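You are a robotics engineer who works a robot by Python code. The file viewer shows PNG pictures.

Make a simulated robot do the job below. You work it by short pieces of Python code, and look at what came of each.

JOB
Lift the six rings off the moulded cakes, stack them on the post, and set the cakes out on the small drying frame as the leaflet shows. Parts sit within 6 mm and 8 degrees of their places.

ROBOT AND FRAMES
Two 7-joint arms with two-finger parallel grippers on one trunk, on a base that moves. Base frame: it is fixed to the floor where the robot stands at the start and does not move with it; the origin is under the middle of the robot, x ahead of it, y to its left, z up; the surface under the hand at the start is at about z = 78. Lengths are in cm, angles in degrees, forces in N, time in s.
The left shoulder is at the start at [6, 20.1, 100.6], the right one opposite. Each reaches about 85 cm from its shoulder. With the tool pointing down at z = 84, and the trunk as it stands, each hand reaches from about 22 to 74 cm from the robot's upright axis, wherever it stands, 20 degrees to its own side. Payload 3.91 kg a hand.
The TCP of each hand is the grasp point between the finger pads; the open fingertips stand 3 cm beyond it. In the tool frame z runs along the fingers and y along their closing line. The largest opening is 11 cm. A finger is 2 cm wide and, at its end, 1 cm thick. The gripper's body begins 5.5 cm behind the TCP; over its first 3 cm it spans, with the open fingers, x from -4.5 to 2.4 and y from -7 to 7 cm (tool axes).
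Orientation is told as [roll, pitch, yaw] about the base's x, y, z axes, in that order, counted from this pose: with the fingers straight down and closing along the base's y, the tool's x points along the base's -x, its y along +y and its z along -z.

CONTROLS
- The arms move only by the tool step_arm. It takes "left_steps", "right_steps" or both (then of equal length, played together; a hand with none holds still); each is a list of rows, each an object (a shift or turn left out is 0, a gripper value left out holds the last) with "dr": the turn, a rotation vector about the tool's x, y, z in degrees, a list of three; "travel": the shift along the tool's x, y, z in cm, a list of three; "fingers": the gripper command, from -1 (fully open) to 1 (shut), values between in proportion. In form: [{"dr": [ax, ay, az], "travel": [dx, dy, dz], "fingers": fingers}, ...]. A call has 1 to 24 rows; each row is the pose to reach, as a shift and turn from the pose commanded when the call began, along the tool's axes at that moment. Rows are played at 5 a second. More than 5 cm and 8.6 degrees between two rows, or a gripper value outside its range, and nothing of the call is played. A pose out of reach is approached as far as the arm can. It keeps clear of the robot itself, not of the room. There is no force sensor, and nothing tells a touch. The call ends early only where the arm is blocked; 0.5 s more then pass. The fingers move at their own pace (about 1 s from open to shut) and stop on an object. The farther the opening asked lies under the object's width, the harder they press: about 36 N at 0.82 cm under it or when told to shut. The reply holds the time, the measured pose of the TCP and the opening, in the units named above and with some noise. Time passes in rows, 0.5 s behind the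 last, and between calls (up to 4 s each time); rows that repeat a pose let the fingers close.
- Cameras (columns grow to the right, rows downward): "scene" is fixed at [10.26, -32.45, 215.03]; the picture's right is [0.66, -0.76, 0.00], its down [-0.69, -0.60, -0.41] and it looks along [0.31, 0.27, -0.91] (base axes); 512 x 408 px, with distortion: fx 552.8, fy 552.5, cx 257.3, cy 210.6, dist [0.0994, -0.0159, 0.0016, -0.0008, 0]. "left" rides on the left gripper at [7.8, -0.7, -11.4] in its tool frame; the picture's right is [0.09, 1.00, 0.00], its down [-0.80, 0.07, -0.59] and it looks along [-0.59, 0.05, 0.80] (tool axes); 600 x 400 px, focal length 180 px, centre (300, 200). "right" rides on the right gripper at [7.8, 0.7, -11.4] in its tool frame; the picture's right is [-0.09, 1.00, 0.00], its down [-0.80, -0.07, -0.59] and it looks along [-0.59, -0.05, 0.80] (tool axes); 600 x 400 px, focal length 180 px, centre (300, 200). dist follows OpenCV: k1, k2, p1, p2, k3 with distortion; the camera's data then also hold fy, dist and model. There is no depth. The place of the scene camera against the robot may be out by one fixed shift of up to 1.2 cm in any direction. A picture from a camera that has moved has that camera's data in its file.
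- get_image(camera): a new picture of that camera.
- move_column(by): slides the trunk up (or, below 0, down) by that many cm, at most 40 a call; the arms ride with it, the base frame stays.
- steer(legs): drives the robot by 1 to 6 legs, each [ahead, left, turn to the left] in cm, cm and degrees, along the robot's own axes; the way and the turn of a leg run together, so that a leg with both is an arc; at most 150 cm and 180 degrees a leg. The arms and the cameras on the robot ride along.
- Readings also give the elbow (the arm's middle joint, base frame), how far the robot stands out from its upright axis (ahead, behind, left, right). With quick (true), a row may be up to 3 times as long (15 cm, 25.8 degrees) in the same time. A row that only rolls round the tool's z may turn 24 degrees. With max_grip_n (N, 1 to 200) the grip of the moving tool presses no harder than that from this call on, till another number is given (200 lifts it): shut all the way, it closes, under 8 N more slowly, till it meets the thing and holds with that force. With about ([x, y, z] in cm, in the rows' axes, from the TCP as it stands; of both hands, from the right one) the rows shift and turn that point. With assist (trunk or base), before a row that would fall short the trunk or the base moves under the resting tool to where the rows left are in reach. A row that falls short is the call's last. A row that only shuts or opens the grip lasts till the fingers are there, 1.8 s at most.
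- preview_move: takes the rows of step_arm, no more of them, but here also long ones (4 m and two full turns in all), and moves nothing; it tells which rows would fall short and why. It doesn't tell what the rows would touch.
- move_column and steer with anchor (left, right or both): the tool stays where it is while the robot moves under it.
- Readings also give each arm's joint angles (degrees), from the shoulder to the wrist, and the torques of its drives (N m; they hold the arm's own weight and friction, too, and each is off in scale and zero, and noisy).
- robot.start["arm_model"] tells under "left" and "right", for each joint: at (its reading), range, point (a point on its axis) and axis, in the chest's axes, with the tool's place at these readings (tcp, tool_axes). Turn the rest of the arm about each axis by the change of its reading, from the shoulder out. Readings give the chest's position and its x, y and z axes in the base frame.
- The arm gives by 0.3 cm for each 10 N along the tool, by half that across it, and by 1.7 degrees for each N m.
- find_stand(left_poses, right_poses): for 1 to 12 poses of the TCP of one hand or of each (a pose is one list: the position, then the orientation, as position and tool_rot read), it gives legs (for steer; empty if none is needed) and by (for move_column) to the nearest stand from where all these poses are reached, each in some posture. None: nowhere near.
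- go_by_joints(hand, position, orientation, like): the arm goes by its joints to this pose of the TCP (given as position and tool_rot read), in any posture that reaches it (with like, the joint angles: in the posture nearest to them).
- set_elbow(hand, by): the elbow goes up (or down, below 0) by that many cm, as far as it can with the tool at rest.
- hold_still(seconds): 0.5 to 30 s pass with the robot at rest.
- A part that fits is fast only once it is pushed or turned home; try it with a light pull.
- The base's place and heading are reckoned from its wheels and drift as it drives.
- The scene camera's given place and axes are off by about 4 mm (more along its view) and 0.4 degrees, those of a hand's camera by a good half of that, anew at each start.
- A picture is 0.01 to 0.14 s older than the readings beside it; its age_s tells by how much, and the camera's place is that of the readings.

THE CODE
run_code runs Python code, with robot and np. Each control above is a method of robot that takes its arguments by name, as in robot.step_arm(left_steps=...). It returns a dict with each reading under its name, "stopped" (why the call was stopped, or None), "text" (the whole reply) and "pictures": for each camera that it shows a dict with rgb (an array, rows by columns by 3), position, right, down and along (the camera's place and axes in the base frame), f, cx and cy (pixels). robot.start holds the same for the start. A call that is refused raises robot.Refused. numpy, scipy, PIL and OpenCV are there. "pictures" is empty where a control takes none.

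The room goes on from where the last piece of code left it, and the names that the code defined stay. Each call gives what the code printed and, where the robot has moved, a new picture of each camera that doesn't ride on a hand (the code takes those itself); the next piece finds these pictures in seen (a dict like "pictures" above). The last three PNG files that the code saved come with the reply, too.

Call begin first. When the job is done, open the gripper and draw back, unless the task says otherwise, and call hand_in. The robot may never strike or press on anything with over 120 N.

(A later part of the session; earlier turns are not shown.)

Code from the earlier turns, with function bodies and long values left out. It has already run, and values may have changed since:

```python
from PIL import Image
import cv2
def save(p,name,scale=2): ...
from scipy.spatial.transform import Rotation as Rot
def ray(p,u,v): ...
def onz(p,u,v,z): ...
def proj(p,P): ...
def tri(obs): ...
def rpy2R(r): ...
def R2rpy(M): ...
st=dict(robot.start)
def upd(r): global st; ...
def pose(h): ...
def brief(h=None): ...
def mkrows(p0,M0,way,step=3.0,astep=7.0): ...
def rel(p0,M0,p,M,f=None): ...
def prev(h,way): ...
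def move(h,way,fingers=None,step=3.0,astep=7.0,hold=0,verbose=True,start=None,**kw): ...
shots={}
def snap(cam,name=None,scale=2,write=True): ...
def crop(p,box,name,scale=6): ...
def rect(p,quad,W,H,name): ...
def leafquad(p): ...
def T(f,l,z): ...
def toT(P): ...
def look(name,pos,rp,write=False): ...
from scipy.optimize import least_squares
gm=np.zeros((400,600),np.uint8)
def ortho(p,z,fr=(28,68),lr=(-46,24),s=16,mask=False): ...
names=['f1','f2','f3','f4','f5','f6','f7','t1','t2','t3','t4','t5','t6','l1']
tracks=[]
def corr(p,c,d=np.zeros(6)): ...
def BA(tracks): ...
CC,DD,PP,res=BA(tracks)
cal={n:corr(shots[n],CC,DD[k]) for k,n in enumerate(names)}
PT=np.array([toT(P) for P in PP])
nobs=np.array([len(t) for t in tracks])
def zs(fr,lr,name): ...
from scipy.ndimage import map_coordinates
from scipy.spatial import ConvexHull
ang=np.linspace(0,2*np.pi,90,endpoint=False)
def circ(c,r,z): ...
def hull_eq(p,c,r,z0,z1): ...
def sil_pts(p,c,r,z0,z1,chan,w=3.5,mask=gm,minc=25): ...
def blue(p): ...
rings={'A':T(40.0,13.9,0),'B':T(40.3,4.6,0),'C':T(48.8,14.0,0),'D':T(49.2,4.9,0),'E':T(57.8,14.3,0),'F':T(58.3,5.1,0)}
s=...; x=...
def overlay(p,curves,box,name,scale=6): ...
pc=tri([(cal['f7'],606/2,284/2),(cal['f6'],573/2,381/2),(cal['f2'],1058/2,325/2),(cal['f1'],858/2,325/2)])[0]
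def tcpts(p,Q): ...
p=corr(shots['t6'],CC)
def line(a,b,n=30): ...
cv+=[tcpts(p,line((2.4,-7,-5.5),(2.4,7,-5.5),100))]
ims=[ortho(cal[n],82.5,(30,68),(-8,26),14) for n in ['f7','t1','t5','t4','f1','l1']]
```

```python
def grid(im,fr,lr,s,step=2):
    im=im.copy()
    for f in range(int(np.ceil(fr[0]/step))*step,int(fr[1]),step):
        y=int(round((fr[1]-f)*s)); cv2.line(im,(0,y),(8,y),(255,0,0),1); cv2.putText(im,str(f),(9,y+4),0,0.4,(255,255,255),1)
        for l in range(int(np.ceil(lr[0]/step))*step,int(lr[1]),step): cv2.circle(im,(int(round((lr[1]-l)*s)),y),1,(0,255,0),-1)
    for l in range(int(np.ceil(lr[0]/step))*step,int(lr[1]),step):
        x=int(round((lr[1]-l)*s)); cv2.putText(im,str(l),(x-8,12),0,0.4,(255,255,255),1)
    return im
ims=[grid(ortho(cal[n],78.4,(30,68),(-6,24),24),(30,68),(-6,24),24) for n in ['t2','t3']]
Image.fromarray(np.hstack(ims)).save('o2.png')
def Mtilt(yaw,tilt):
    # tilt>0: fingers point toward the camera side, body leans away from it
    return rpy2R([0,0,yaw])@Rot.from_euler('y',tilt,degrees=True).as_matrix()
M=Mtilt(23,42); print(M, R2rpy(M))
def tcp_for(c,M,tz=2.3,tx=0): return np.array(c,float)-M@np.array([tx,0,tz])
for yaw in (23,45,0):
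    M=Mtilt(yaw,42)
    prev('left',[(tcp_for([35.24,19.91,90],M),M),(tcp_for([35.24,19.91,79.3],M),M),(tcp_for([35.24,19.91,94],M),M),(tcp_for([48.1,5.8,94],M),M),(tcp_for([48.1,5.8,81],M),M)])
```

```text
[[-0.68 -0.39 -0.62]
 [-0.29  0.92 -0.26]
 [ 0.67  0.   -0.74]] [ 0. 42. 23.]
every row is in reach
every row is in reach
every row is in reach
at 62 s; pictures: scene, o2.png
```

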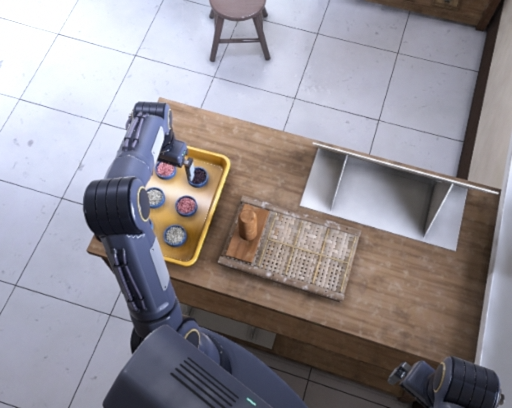

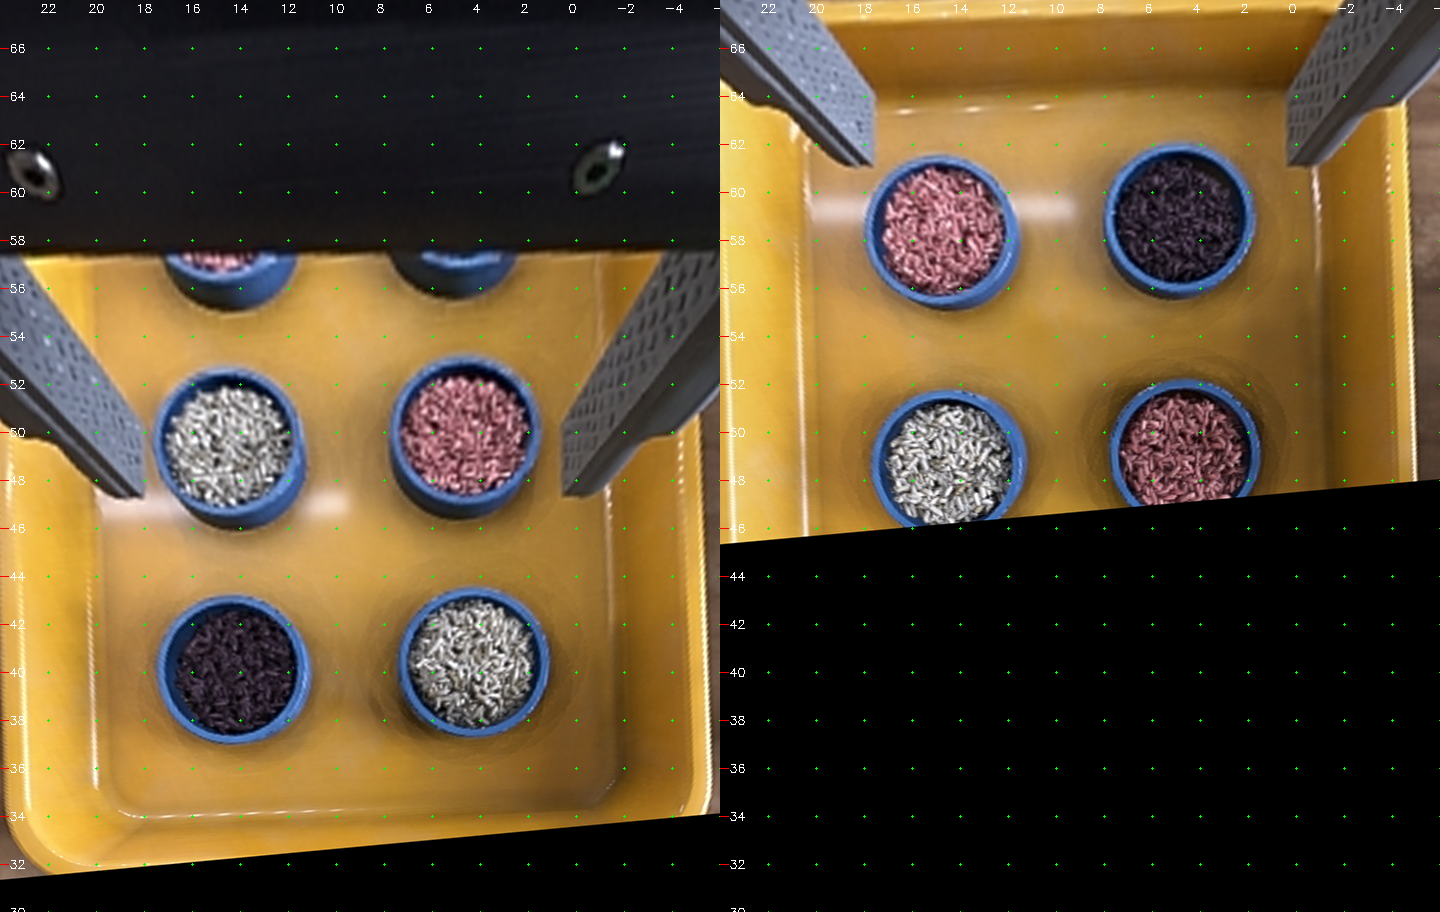

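```python
# fixed camera-in-tool
ps=[];Ms=[]
for n in names:
    q=corr(shots[n],CC);P,M=shots[n]['tcp']
    ps.append(M.T@(q['position']-P));Ms.append(M.T@np.array([q['right'],q['down'],q['along']]).T)
camP=np.mean(ps,0);camM=Rot.from_matrix(Ms).mean().as_matrix();print(camP,np.std(ps,0));print(camM.T)
def campic(rgb,P,M):
    A=M@camM
    return dict(rgb=rgb,position=P+M@camP,right=A[:,0],down=A[:,1],along=A[:,2],f=179.5,cx=300.,cy=200.,tcp=(P,M))
def shot(name=None,n=3,write=False):
    Ps=[];Ms=[];ims=[]
    for i in range(n):
        p=robot.get_image(camera='left')['pictures']['left'];q=corr(p,CC)
        M=np.array([q['right'],q['down'],q['along']]).T@camM.T
        Ms.append(M);Ps.append(q['position']-M@camP);ims.append(np.asarray(p['rgb']).astype(float))
    P0,M0=pose('left');Ps.append(P0);Ms.append(M0)
    p=campic(np.mean(ims,0).round().astype(np.uint8),np.mean(Ps,0),Rot.from_matrix(Ms).mean().as_matrix())
    if name:
        shots[name]=p
        if write: save(p,name+'.png',2)
    return p
def fing(w): return 1-2*w/11.0
RR,RH=2.91,1.5
def fit_ring(p,c0,freez=True,mask=None):
    x=np.array(c0,float)  # centre of the top face
    for w in (6,4,2.5,2.5):
        pts=sil_pts(p,x,RR,x[2]-RH,x[2],blue(p),w=w,mask=mask)
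        def fun(y):
            eq=hull_eq(p,y,RR,y[2]-RH,y[2])[0]
            return np.r_[(pts@eq[:,:2].T+eq[:,2]).max(1),(y[2]-c0[2])*(0.01 if freez else 100)]
        s=least_squares(fun,x,loss='soft_l1',f_scale=0.3);x=s.x
    return x,len(pts),float(np.median(abs(s.fun)))
gT=np.array([-0.15,0,2.3])
M=Mtilt(43,42); cB=rings['B'].copy()
def at(c,z,M,g): return np.array([c[0],c[1],z])-M@g
move('left',[(at(cB,92,M,gT),M),(at(cB,84,M,gT),M)],fingers=fing(7.6),hold=1)
upd(robot.hold_still(seconds=0.5))
p=shot('h',write=True)
x,n,e=fit_ring(p,[cB[0],cB[1],79.94]);print(x,n,e,cB)
overlay(p,[circ(x,RR,x[2]),circ(x,RR,x[2]-RH)],(200,110,400,250),'ov.png',6);
```

```text
[  7.6   -0.55 -11.35] [0.05 0.06 0.09]
[[ 0.09  1.   -0.  ]
 [-0.8   0.07 -0.6 ]
 [-0.59  0.05  0.8 ]]
left [36.27, 20.9, 85.65] [-0.2, 41.9, 43.2] open 7.57 q [26.6, 35.6, -25.5, 89.6, -1.1, 84.7, -2.4] elb [31.36, 14.82, 123.83]
t 64.6 base [7.81, -23.42, 0.1] trunk [-45.5, 13.5] stopped None
[35.43 19.77 80.33] 92 0.05292689276564033 [35.24 19.91  0.  ]
at 65 s; pictures: scene, h.png, ov.png
```

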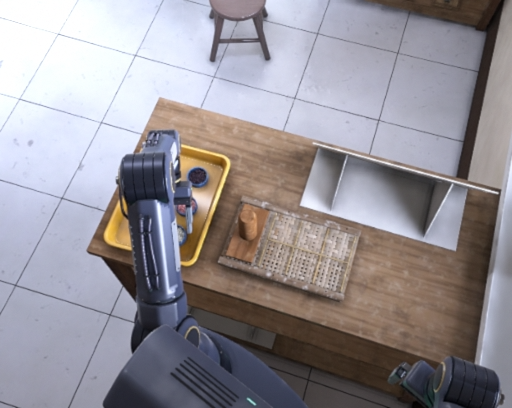

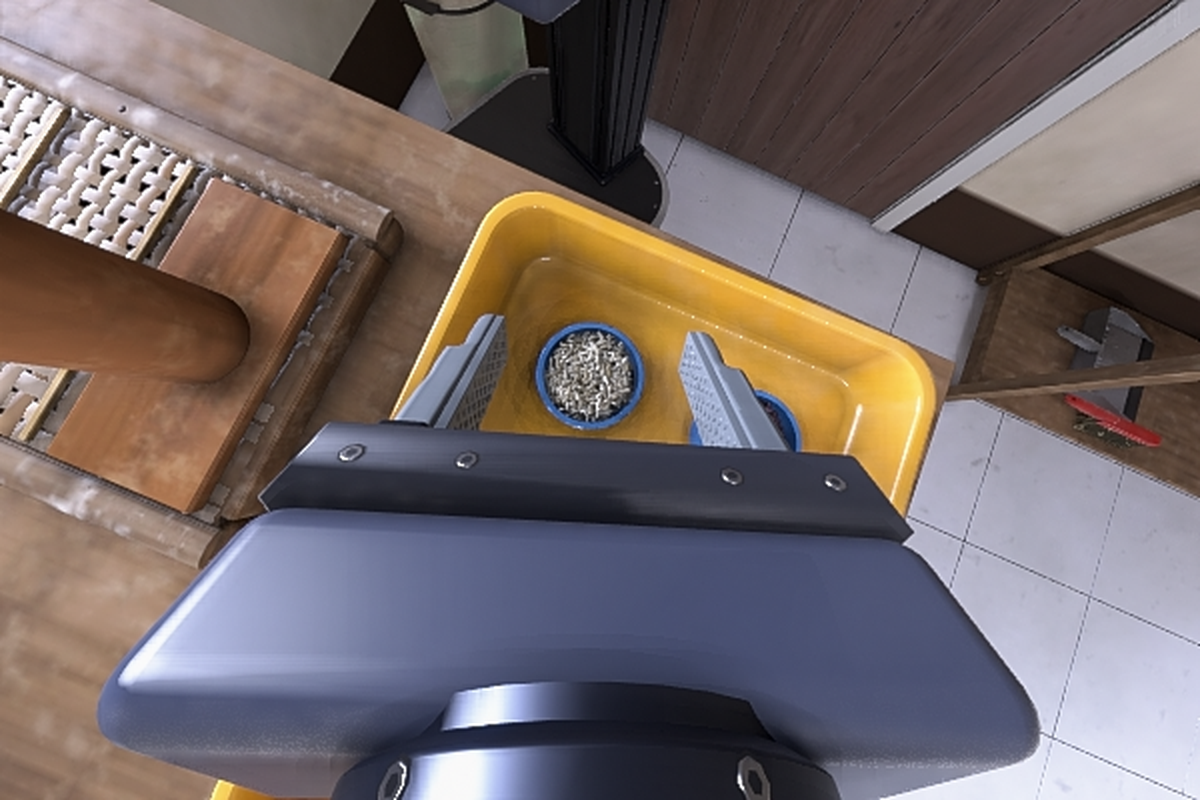

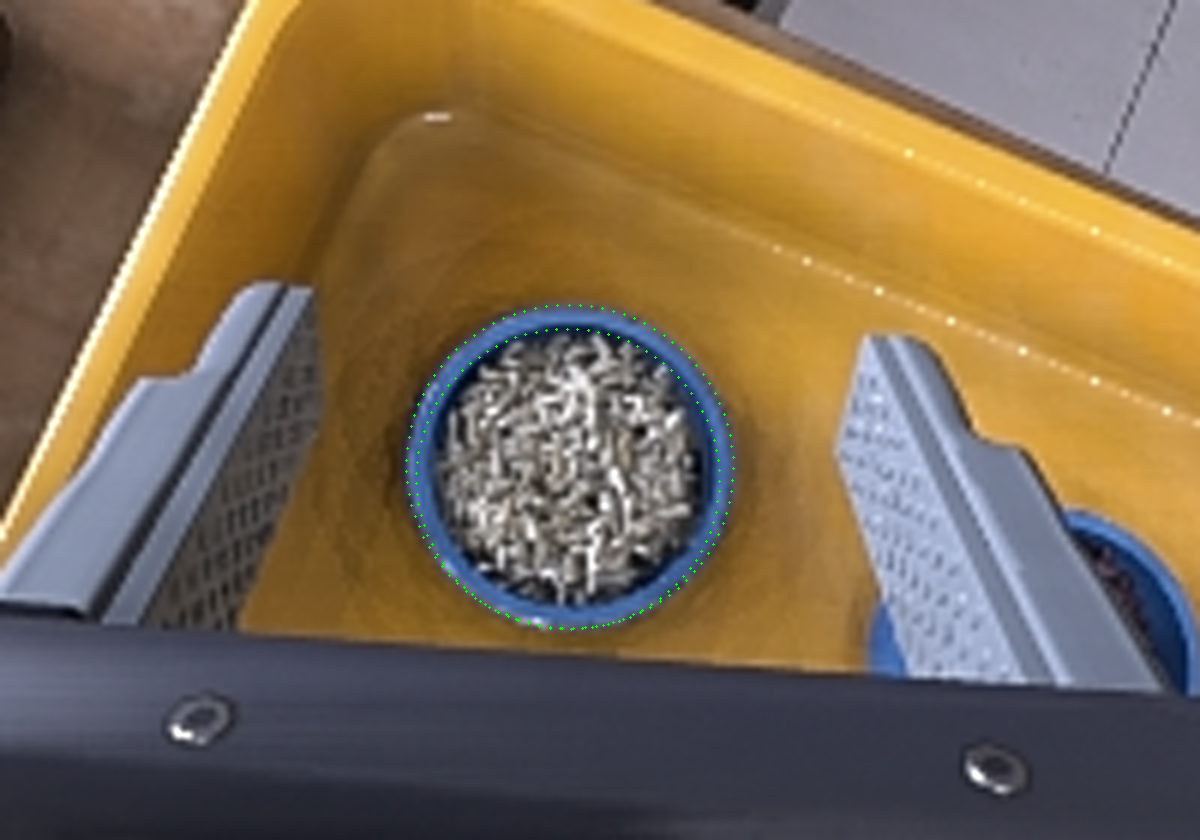

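```python
views=[shots['h']]
for d,z in [(M[:,1]*4,85),(-M[:,1]*2.5,85),(np.zeros(3),90),(np.array([0.19,-0.14,0]),81.6)]:
    way=[(at(cB+d,z,M,gT),M)]
    if z<83: way=[(at(cB+d,84,M,gT),M)]+way
    move('left',way,hold=1,step=1.5,verbose=False);upd(robot.hold_still(seconds=0.5))
    p=shot();views.append(p);print(z,fit_ring(p,[35.4,19.8,80.2]))
def fit_multi(views,x0):
    x=np.array(x0,float)
    for it in range(3):
        ob=[sil_pts(p,x,x[3],x[2]-x[4],x[2],blue(p),w=2.5) for p in views]
        def fun(y): return np.concatenate([(lambda eq:(pts@eq[:,:2].T+eq[:,2]).max(1))(hull_eq(p,y,y[3],y[2]-y[4],y[2])[0]) for p,pts in zip(views,ob)]+[[(y[4]-1.5)*3]])
        x=least_squares(fun,x,loss='soft_l1',f_scale=0.3).x
    return x
print(fit_multi(views,[35.4,19.8,80.2,2.91,1.5]));brief('left')
crop(p,(200,110,400,250),'ov.png',6)
```

```text
85 (array([35.47, 19.92, 80.82]), 69, 0.3633465509089575)
85 (array([35.54, 19.81, 80.15]), 89, 0.14654868289588308)
90 (array([35.45, 19.88, 80.57]), 92, 0.0524161212252352)
81.6 (array([35.49, 19.87, 80.14]), 92, 0.06215175003250906)
[35.4  19.79 79.64  3.    1.07]
left [36.7, 20.96, 83.44] [0.2, 42.0, 43.1] open 7.57 q [27.7, 38.9, -24.8, 88.5, -0.7, 82.5, -2.6] elb [32.4, 15.4, 122.54]
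t 73.0 base [7.81, -23.42, 0.0] trunk [-45.5, 13.5] stopped None
at 73 s; pictures: scene, ov.png
```

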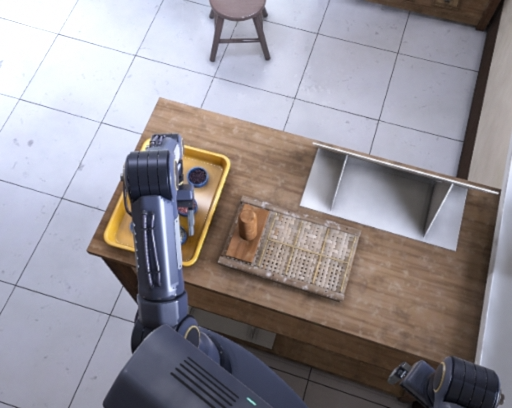

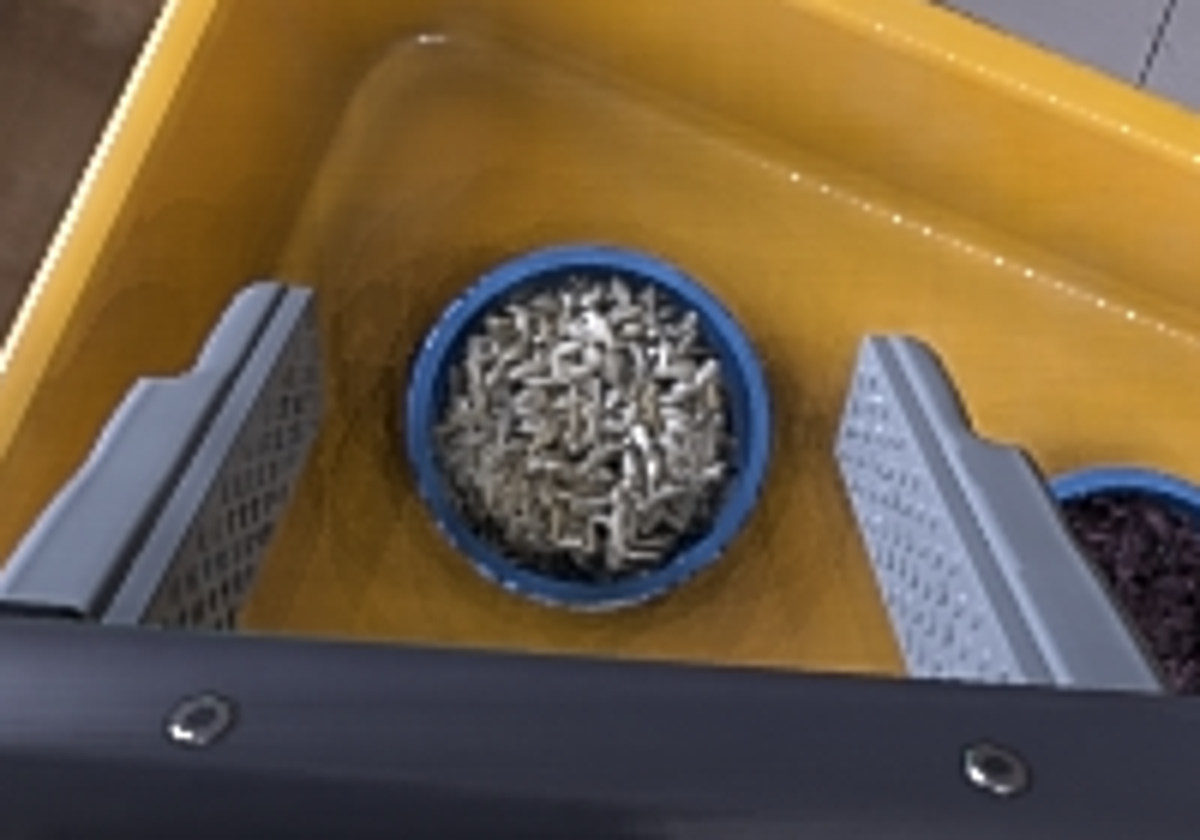

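```python
c=np.array([35.47,19.85,0])
move('left',[(at(c,79.85,M,gT),M)],step=0.6,hold=1)
def grip(f,N,rows=3):
    r=upd(robot.step_arm(left_steps=[{'fingers':float(f)}]*rows,max_grip_n=N)); 
    return r
r=grip(1,7,8);brief('left');print(st['left_joint torques'])
upd(robot.hold_still(seconds=0.5));print(st['left_opening'])
p=shot();crop(p,(200,110,400,250),'ov.png',6)
```

```text
left [36.44, 20.58, 81.58] [-0.5, 41.7, 43.0] open 7.57 q [27.6, 40.9, -26.1, 89.3, 1.2, 79.6, -4.0] elb [33.52, 15.51, 121.81]
t 73.9 base [7.81, -23.42, 0.1] trunk [-45.5, 13.5] stopped None
left [36.48, 20.59, 81.62] [-0.4, 42.0, 43.0] open 5.73 q [27.6, 41.1, -26.1, 89.0, 1.0, 80.1, -3.9] elb [33.45, 15.63, 121.51]
t 77.3 base [7.81, -23.42, 0.1] trunk [-45.5, 13.5] stopped None
[-3.64, -14.27, -0.35, -3.05, 0.02, 0.71, 0.07]
5.73
at 78 s; pictures: scene, ov.png
```

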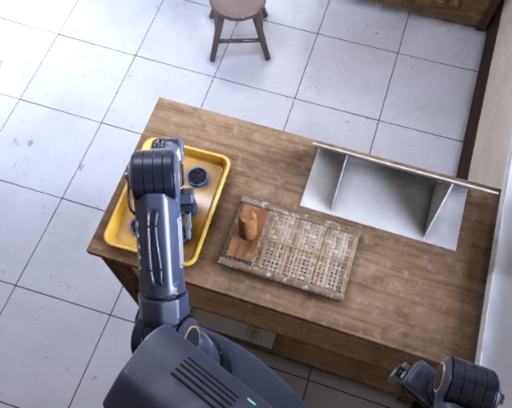

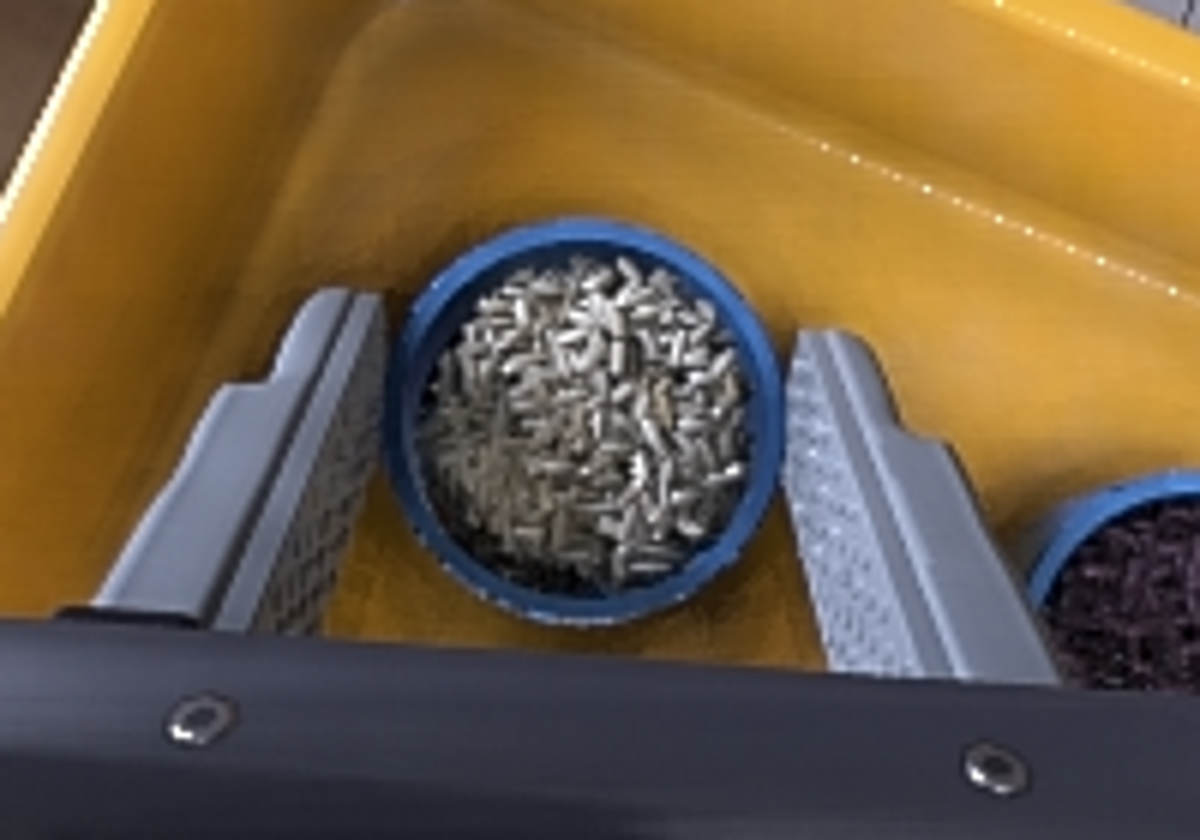

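```python
def shift(d,step=1.0,hold=0,fingers=None,**kw):
    P,M=pose('left'); return move('left',[(P+np.array(d,float),M)],step=step,hold=hold,fingers=fingers,verbose=False,**kw)
def cropa(p,box=(200,110,400,250),scale=4):
    return cv2.resize(np.asarray(p['rgb']).astype(np.uint8)[box[1]:box[3],box[0]:box[2]],None,fx=scale,fy=scale,interpolation=cv2.INTER_CUBIC)
ims=[cropa(p)]
shift([0,0,0.9],step=0.2);ims.append(cropa(shot()));brief('left')
Image.fromarray(np.hstack(ims)).save('ov.png')
```

```text
left [36.59, 20.67, 82.37] [-0.4, 42.0, 43.1] open 5.73 q [27.1, 40.0, -26.2, 89.2, 0.8, 81.0, -3.6] elb [33.35, 15.27, 121.99]
t 79.2 base [7.81, -23.42, 0.1] trunk [-45.5, 13.5] stopped None
at 79 s; pictures: scene, ov.png
```

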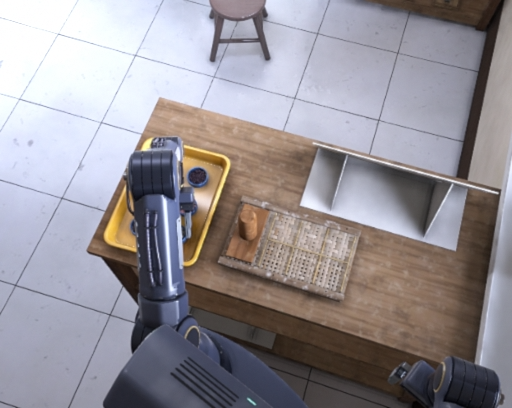

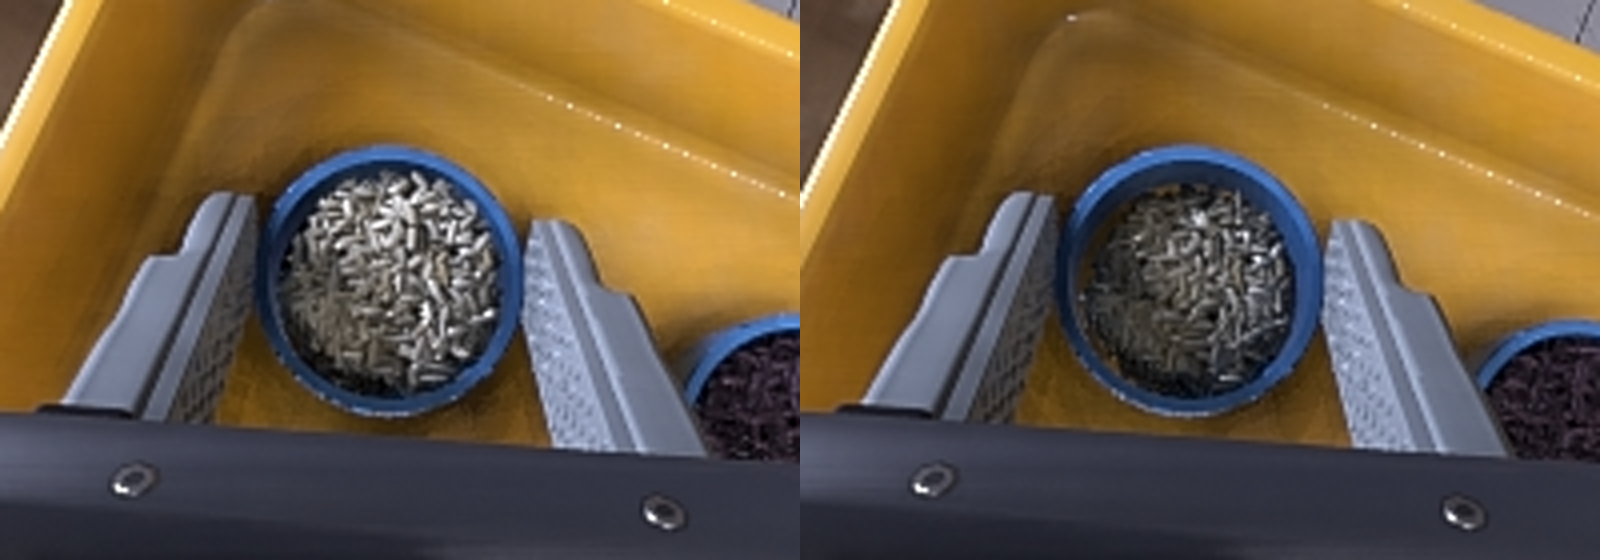

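```python
shift([0,0,1.5],step=0.3);shift([0,0,3],step=1)
p=shot();ims=[cropa(p)]
P,Mm=p['tcp'];x,n,e=fit_ring(p,P+Mm@gT);print(x,n,e,'ring top in tool',Mm.T@(x-P))
gR=Mm.T@(x-P)
post=np.array([48.1,5.8,91.12])
M2=Mtilt(43,42)
move('left',[(at(c,95,M,gR),M),(at(post,95,M2,gR),M2),(at(post,93.8,M2,gR),M2)],step=2,hold=1)
upd(robot.hold_still(seconds=0.5))
p=shot('h',write=True)
P,Mm=p['tcp'];x=P+Mm@gR
overlay(p,[circ(x,RR,x[2]),circ(post,1.72,post[2]),circ(post,2.3,post[2]-1.2)],(200,110,400,250),'ov.png',6);
Image.fromarray(ims[0]).save('c1.png')
```

```text
[35.53 19.78 85.41] 84 0.1448964638541952 ring top in tool [-0.08 -0.13  2.04]
left [49.18, 6.73, 95.28] [-0.1, 42.0, 43.1] open 5.73 q [5.2, 35.1, -19.9, 79.9, 8.8, 98.1, 22.4] elb [33.35, 8.31, 126.3]
t 85.4 base [7.81, -23.42, 0.1] trunk [-45.5, 13.5] stopped None
at 86 s; pictures: scene, h.png, ov.png, c1.png
```

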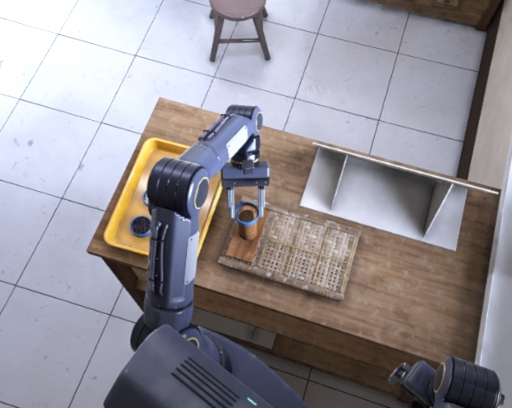

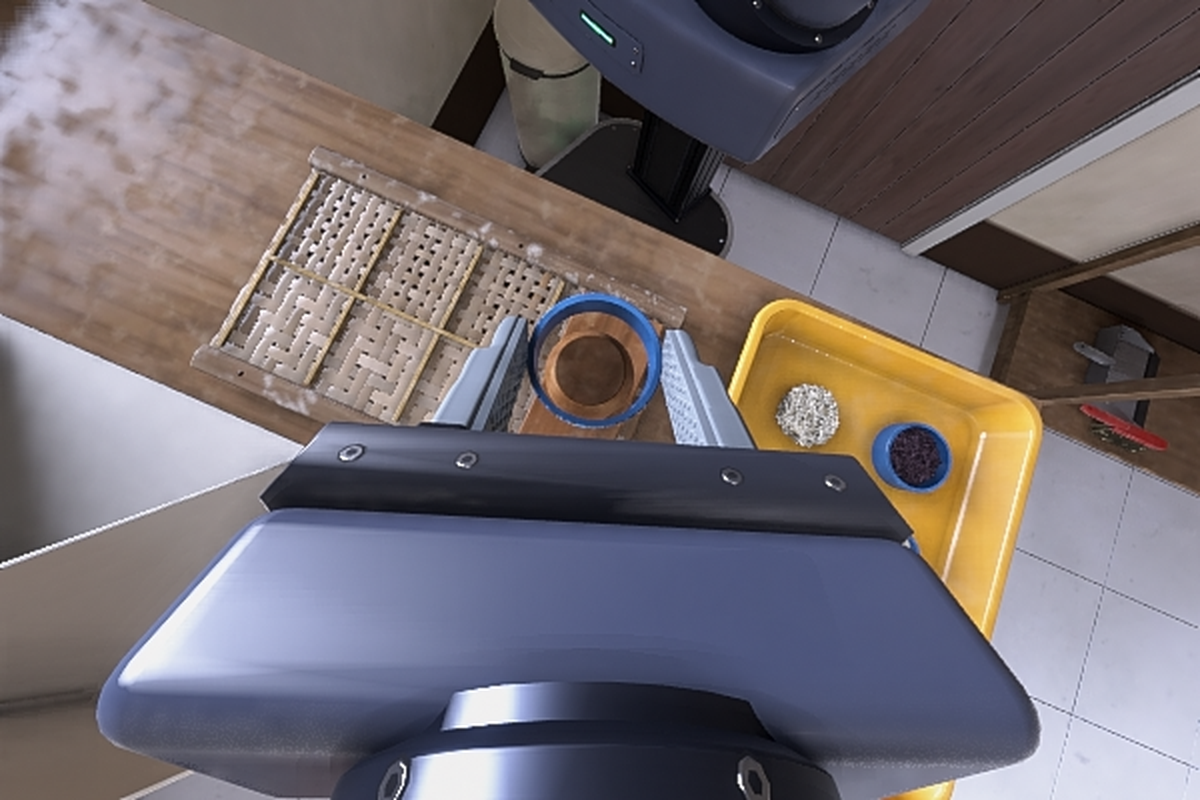

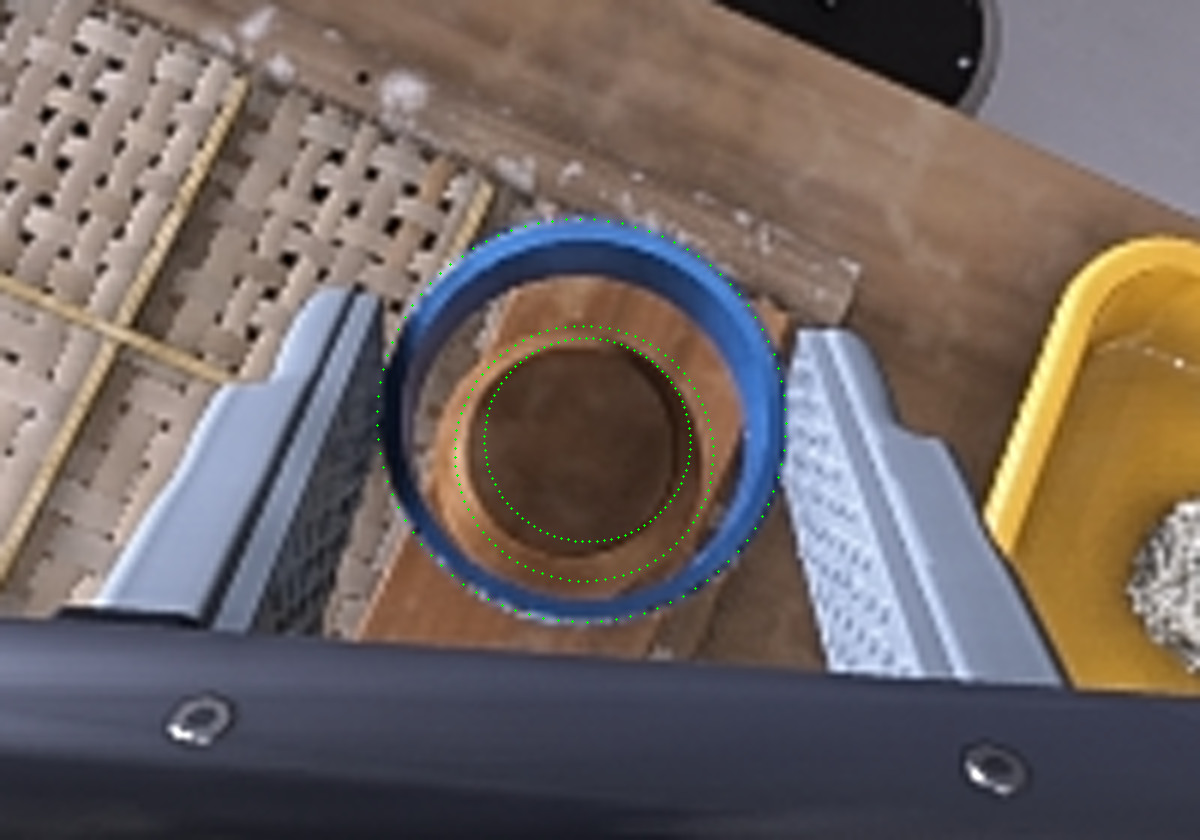

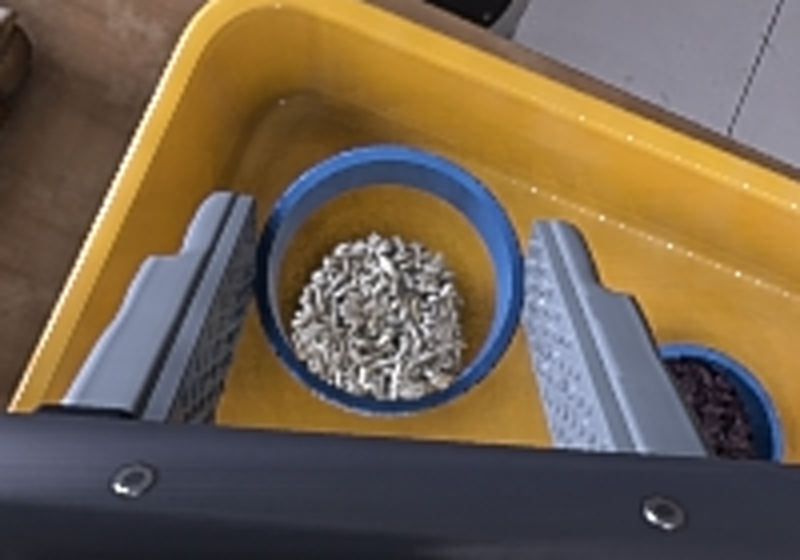

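```python
def px(x,y,box=(200,110),s=6): return box[0]+(x+.5)/s-.5, box[1]+(y+.5)/s-.5
postm=onz(p,*px(571,451),91.12);print(postm)
P,Mm=p['tcp'];xr=onz(p,*px(586,420),(P+Mm@gR)[2]); xm=onz(p,*px(582,420),(P+Mm@gR)[2])
gR=gR+Mm.T@(xr-xm);print(gR)
move('left',[(at(postm,93.2,M2,gR),M2)],step=0.5,hold=1,verbose=False)
move('left',[(at(postm,91.9,M2,gR),M2)],step=0.4,hold=1)
upd(robot.hold_still(seconds=0.5))
p=shot('h');P,Mm=p['tcp'];x=P+Mm@gR;print(x)
overlay(p,[circ(x,RR,x[2]),circ(postm,1.72,post[2])],(200,110,400,250),'ov.png',6);
```

```text
[48.44  5.76 91.12]
[-0.07 -0.07  2.04]
left [49.32, 6.8, 93.37] [0.6, 41.7, 43.0] open 5.73 q [5.7, 37.2, -19.9, 80.2, 8.4, 95.7, 21.6] elb [34.4, 8.09, 125.79]
t 88.0 base [7.81, -23.42, 0.1] trunk [-45.5, 13.5] stopped None
[48.4   5.9  91.72]
at 88 s; pictures: scene, ov.png
```

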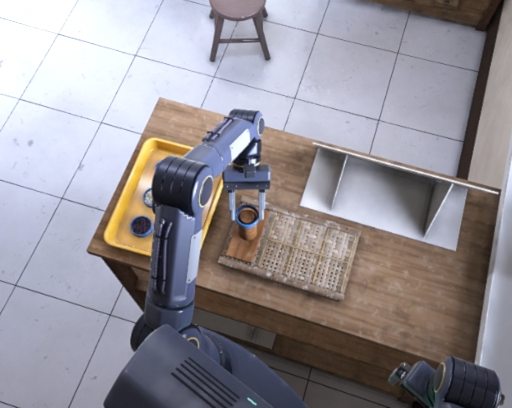

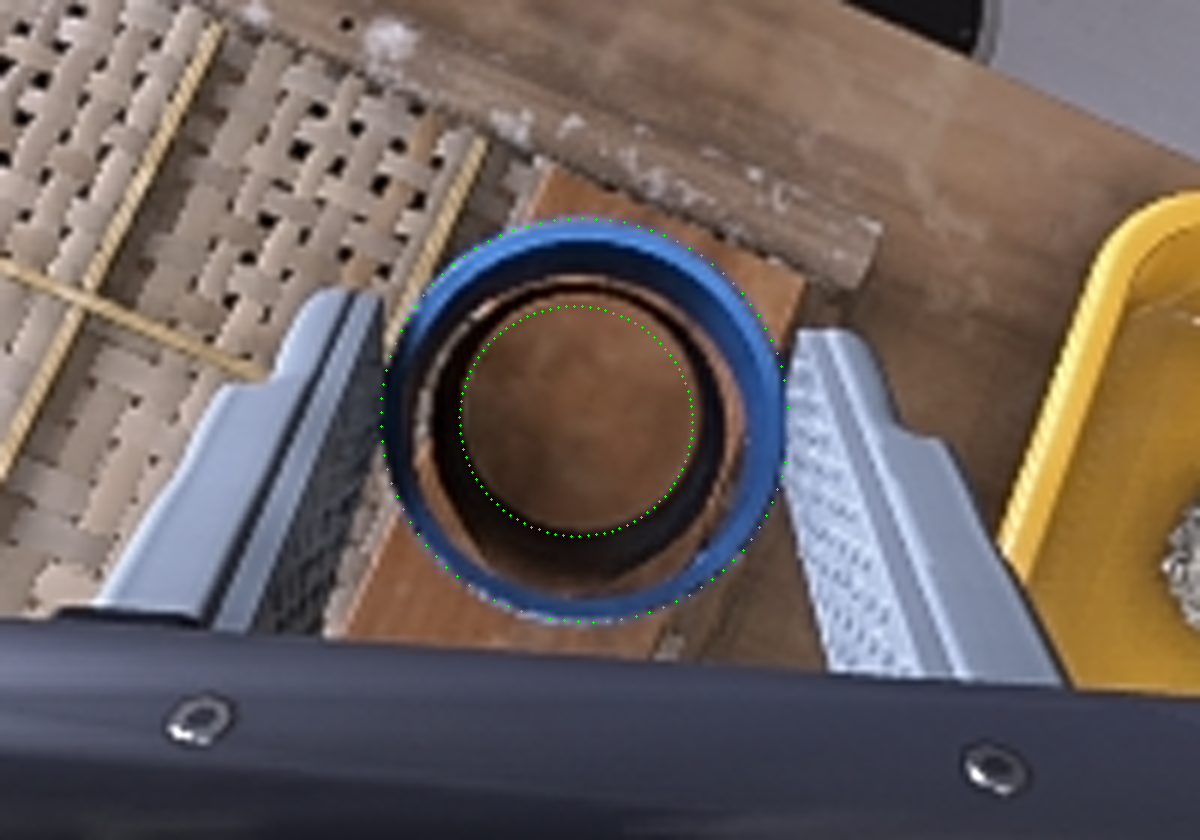

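```python
ims=[]
for z in (88.5,85,82.8):
    P,Mm=pose('left');x=P+Mm@gR
    shift([0,0,z-x[2]],step=0.6);p=shot();P,Mm=p['tcp'];print(P+Mm@gR,st['left_tool_rot'],st['left_opening'],st['left_joint torques'])
    ims.append(cropa(p,(200,90,400,260),3))
    if st['stopped']:break
Image.fromarray(np.hstack(ims)).save('ov.png')
q=snap('scene');crop(q,(190,150,310,280),'c1.png',7)
```

```text
[48.53  5.87 88.6 ] [0.6, 41.7, 43.0] 5.73 [-4.53, -14.05, 0.8, -4.28, 0.34, 0.62, 0.03]
[48.45  5.78 84.95] [0.6, 41.7, 43.0] 5.73 [-4.71, -14.55, 0.88, -3.88, 0.38, 0.59, 0.04]
[48.37  5.9  82.92] [0.5, 41.7, 43.0] 5.73 [-5.05, -15.3, 0.76, -3.45, 0.32, 0.61, 0.07]
at 93 s; pictures: scene, ov.png, c1.png
```

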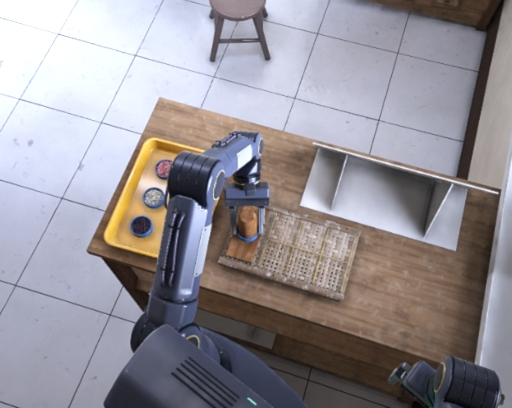

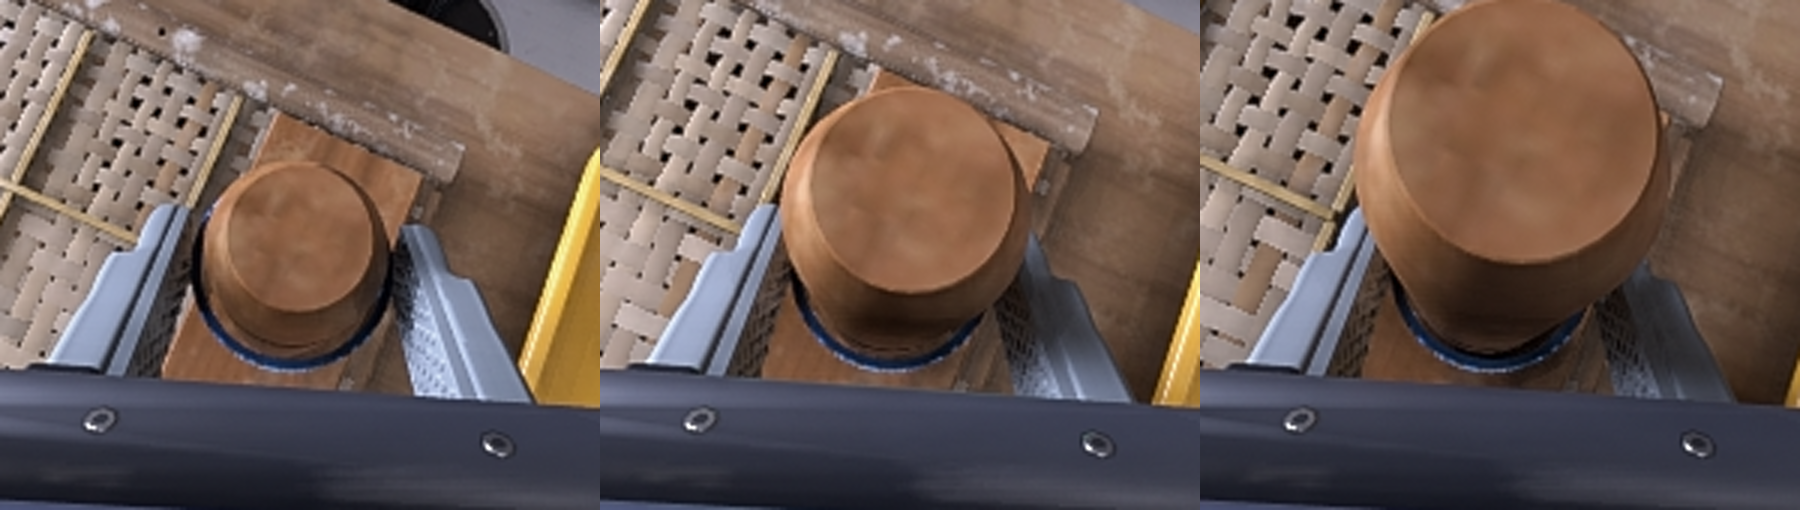

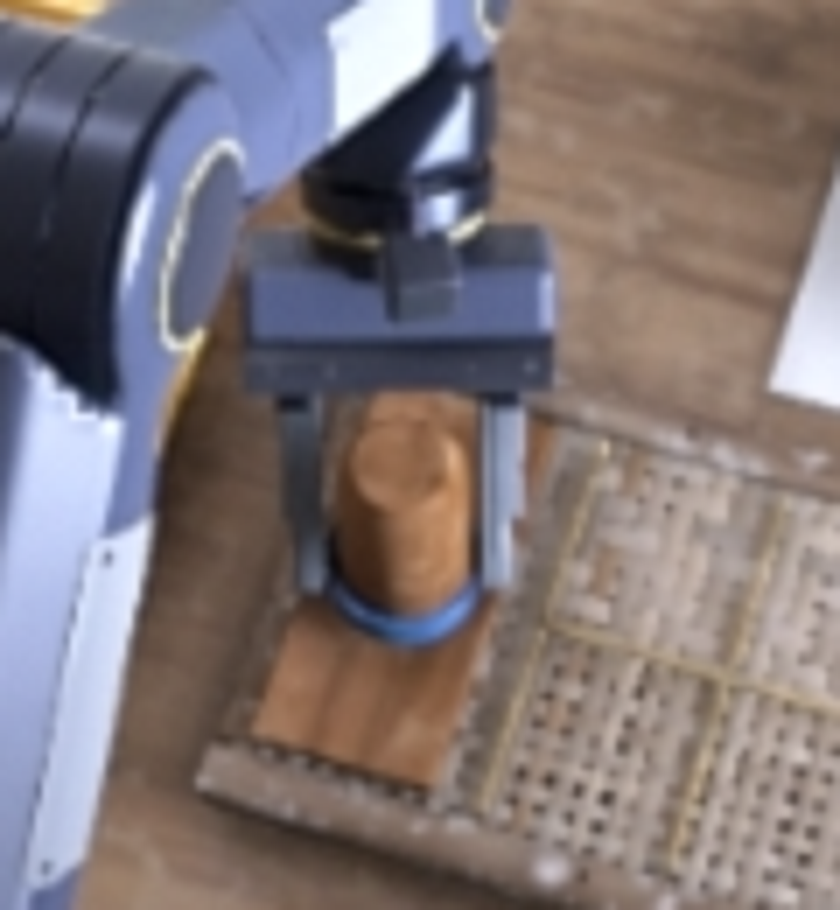

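```python
shift([0,0,-0.9],step=0.3)
P,Mm=pose('left');print(P+Mm@gR,st['left_joint torques'])
grip(fing(7.4),7,5);print(st['left_opening'])
shift([0,0,13],step=1.5)
p=shot('h',write=True);brief('left')
```

```text
[48.49  5.88 82.13] [-4.1, -12.68, 0.19, -3.94, 0.01, -0.58, 0.09]
7.33
left [49.25, 6.59, 96.35] [0.6, 41.9, 43.2] open 7.36 q [4.7, 34.3, -19.2, 79.1, 8.2, 99.7, 23.7] elb [32.75, 8.07, 126.96]
t 97.8 base [7.81, -23.42, 0.0] trunk [-45.5, 13.5] stopped None
at 98 s; pictures: scene, h.png
```

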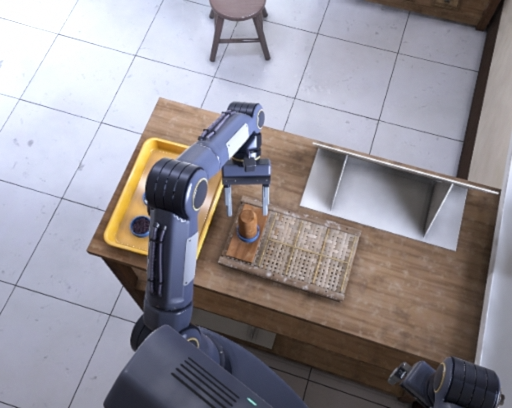

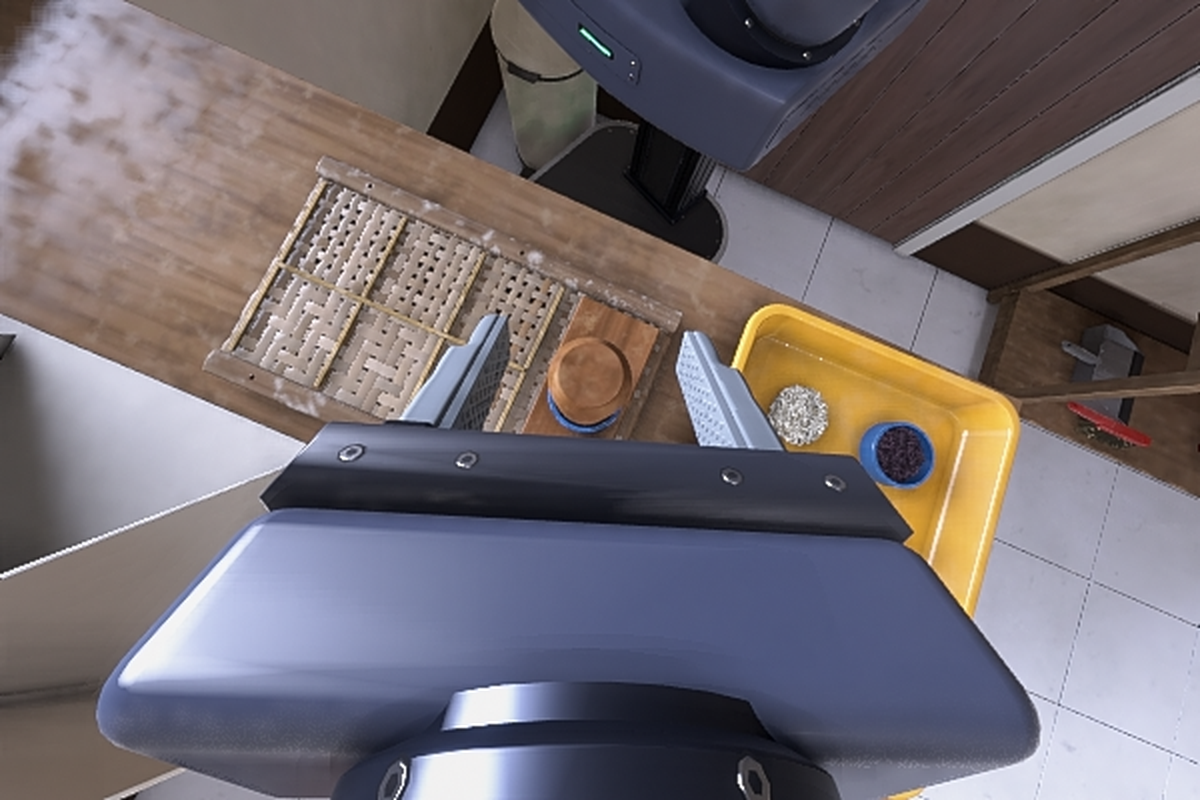

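```python
def ref(g):
    P,Mm=pose('left');return P+Mm@g
def pick_ring(k,M,g,zref,zsafe=95,zlook=82.0):
    c=rings[k].copy()
    move('left',[(at(c,zsafe,M,g),M),(at(c,85,M,g),M)],fingers=fing(7.5),verbose=False)
    upd(robot.hold_still(seconds=0.5))
    p=shot();x,n,e=fit_ring(p,[c[0],c[1],80.1]);print('hover',x,n,round(e,2),'prior',c)
    assert np.linalg.norm(x[:2]-c[:2])<0.7 and n>50
    move('left',[(at(x,zlook,M,g),M)],step=1,hold=1,verbose=False)
    p=shot();x,n,e=fit_ring(p,x);print('low',x,n,round(e,2))
    assert np.linalg.norm(x[:2]-c[:2])<0.7 and n>50
    ims=[cropa(p,(200,90,400,260),3)]
    move('left',[(at(x,zref,M,g),M)],step=0.6,hold=1,verbose=False);print('ref',ref(g),st['left_joint torques'])
    grip(1,7,6);print('opening',st['left_opening'],st['left_joint torques'])
    assert 5.5<st['left_opening']<5.95
    p=shot();ims.append(cropa(p,(200,90,400,260),3))
    shift([0,0,2.2],step=0.25);shift([0,0,2.5],step=1)
    p=shot();ims.append(cropa(p,(200,90,400,260),3))
    P,Mm=p['tcp'];y,n,e=fit_ring(p,x+[0,0,4.7]);gR=Mm.T@(y-P);print('in tool',gR,n,round(e,2),st['left_opening'])
    Image.fromarray(np.hstack(ims)).save('pick.png')
    return gR
gR=pick_ring('A',Mtilt(3,42),gT,79.9)
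```

```text
hover [31.54 28.41 80.26] 92 0.05 prior [31.33 28.46  0.  ]
low [31.47 28.33 80.11] 92 0.06
ref [31.43 28.57 79.93] [-3.32, -14.03, -0.6, -3.05, -0.29, 0.56, 0.02]
opening 5.76 [-3.57, -14.38, -0.46, -3.23, -0.28, 0.65, 0.07]
in tool [-0.   -0.11  2.23] 91 0.15 5.76
at 110 s; pictures: scene, pick.png
```

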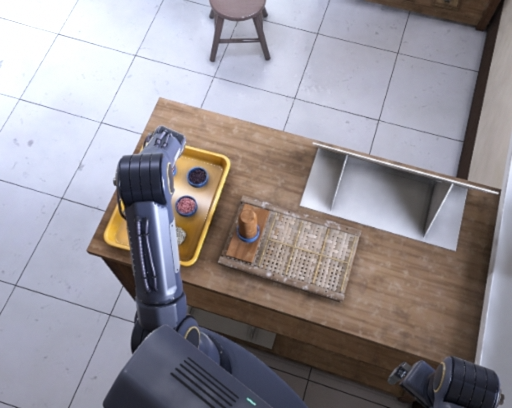

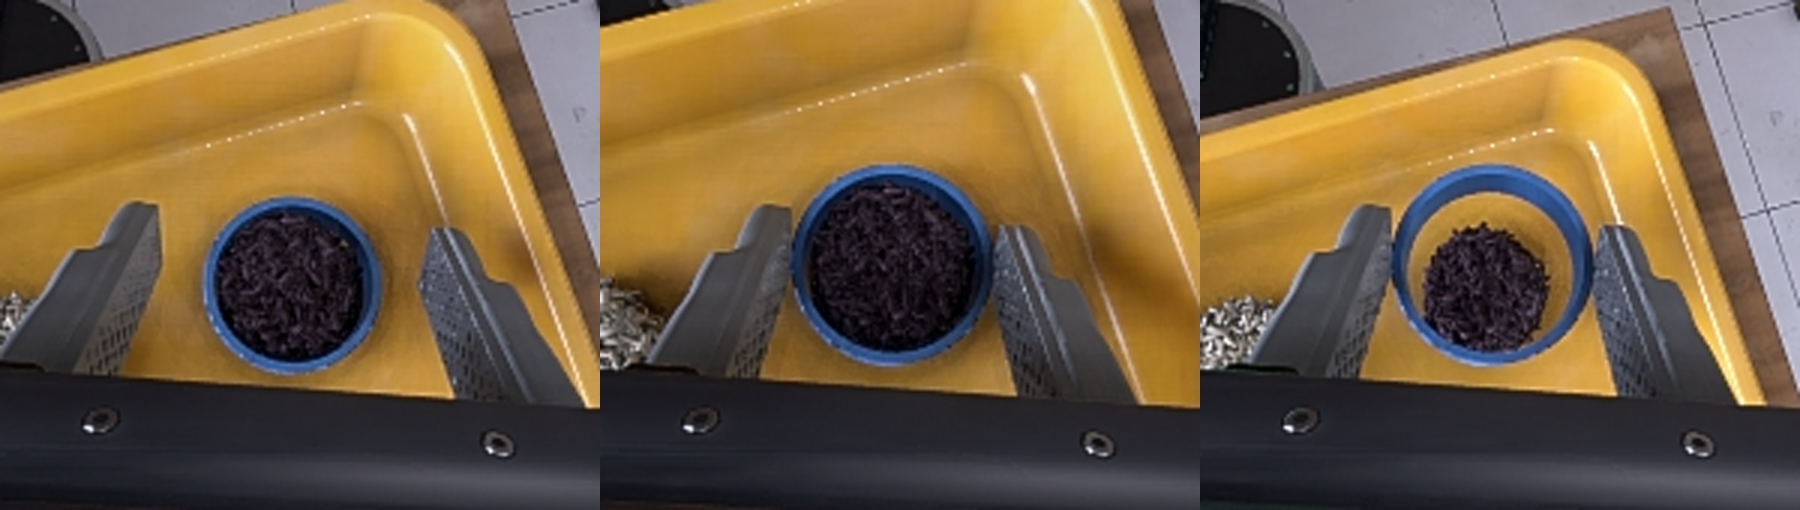

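```python
def to_post(gR,M2,pc,z=93.0):
    P,Mm=pose('left');c=P+Mm@gR
    move('left',[(at(c,95,Mm,gR),Mm),(at(pc,95,M2,gR),M2)],step=2.5,verbose=False)
    move('left',[(at(pc,z,M2,gR),M2)],step=0.7,hold=1,verbose=False)
    upd(robot.hold_still(seconds=0.5))
    return post_look(gR,pc)
def post_look(gR,pc):
    p=shot('h');P,Mm=p['tcp'];x=P+Mm@gR;print('ring top',x,st['left_tool_rot'],st['left_opening'],st['left_joint torques'])
    overlay(p,[circ(x,RR,x[2]),circ(pc,1.72,91.12)],(200,100,400,240),'ov.png',6);print('post px',(proj(p,[pc[0],pc[1],91.12])[0]-[200,100]+.5)*6-.5)
    return p
pc=np.array([48.42,5.83,91.12])
p=to_post(gR,M2,pc)
```

```text
ring top [48.44  6.03 93.17] [-0.4, 42.2, 43.0] 5.76 [-4.62, -13.91, 1.04, -4.83, 0.42, 0.66, 0.07]
post px [573.   483.48]
at 116 s; pictures: scene, ov.png
```

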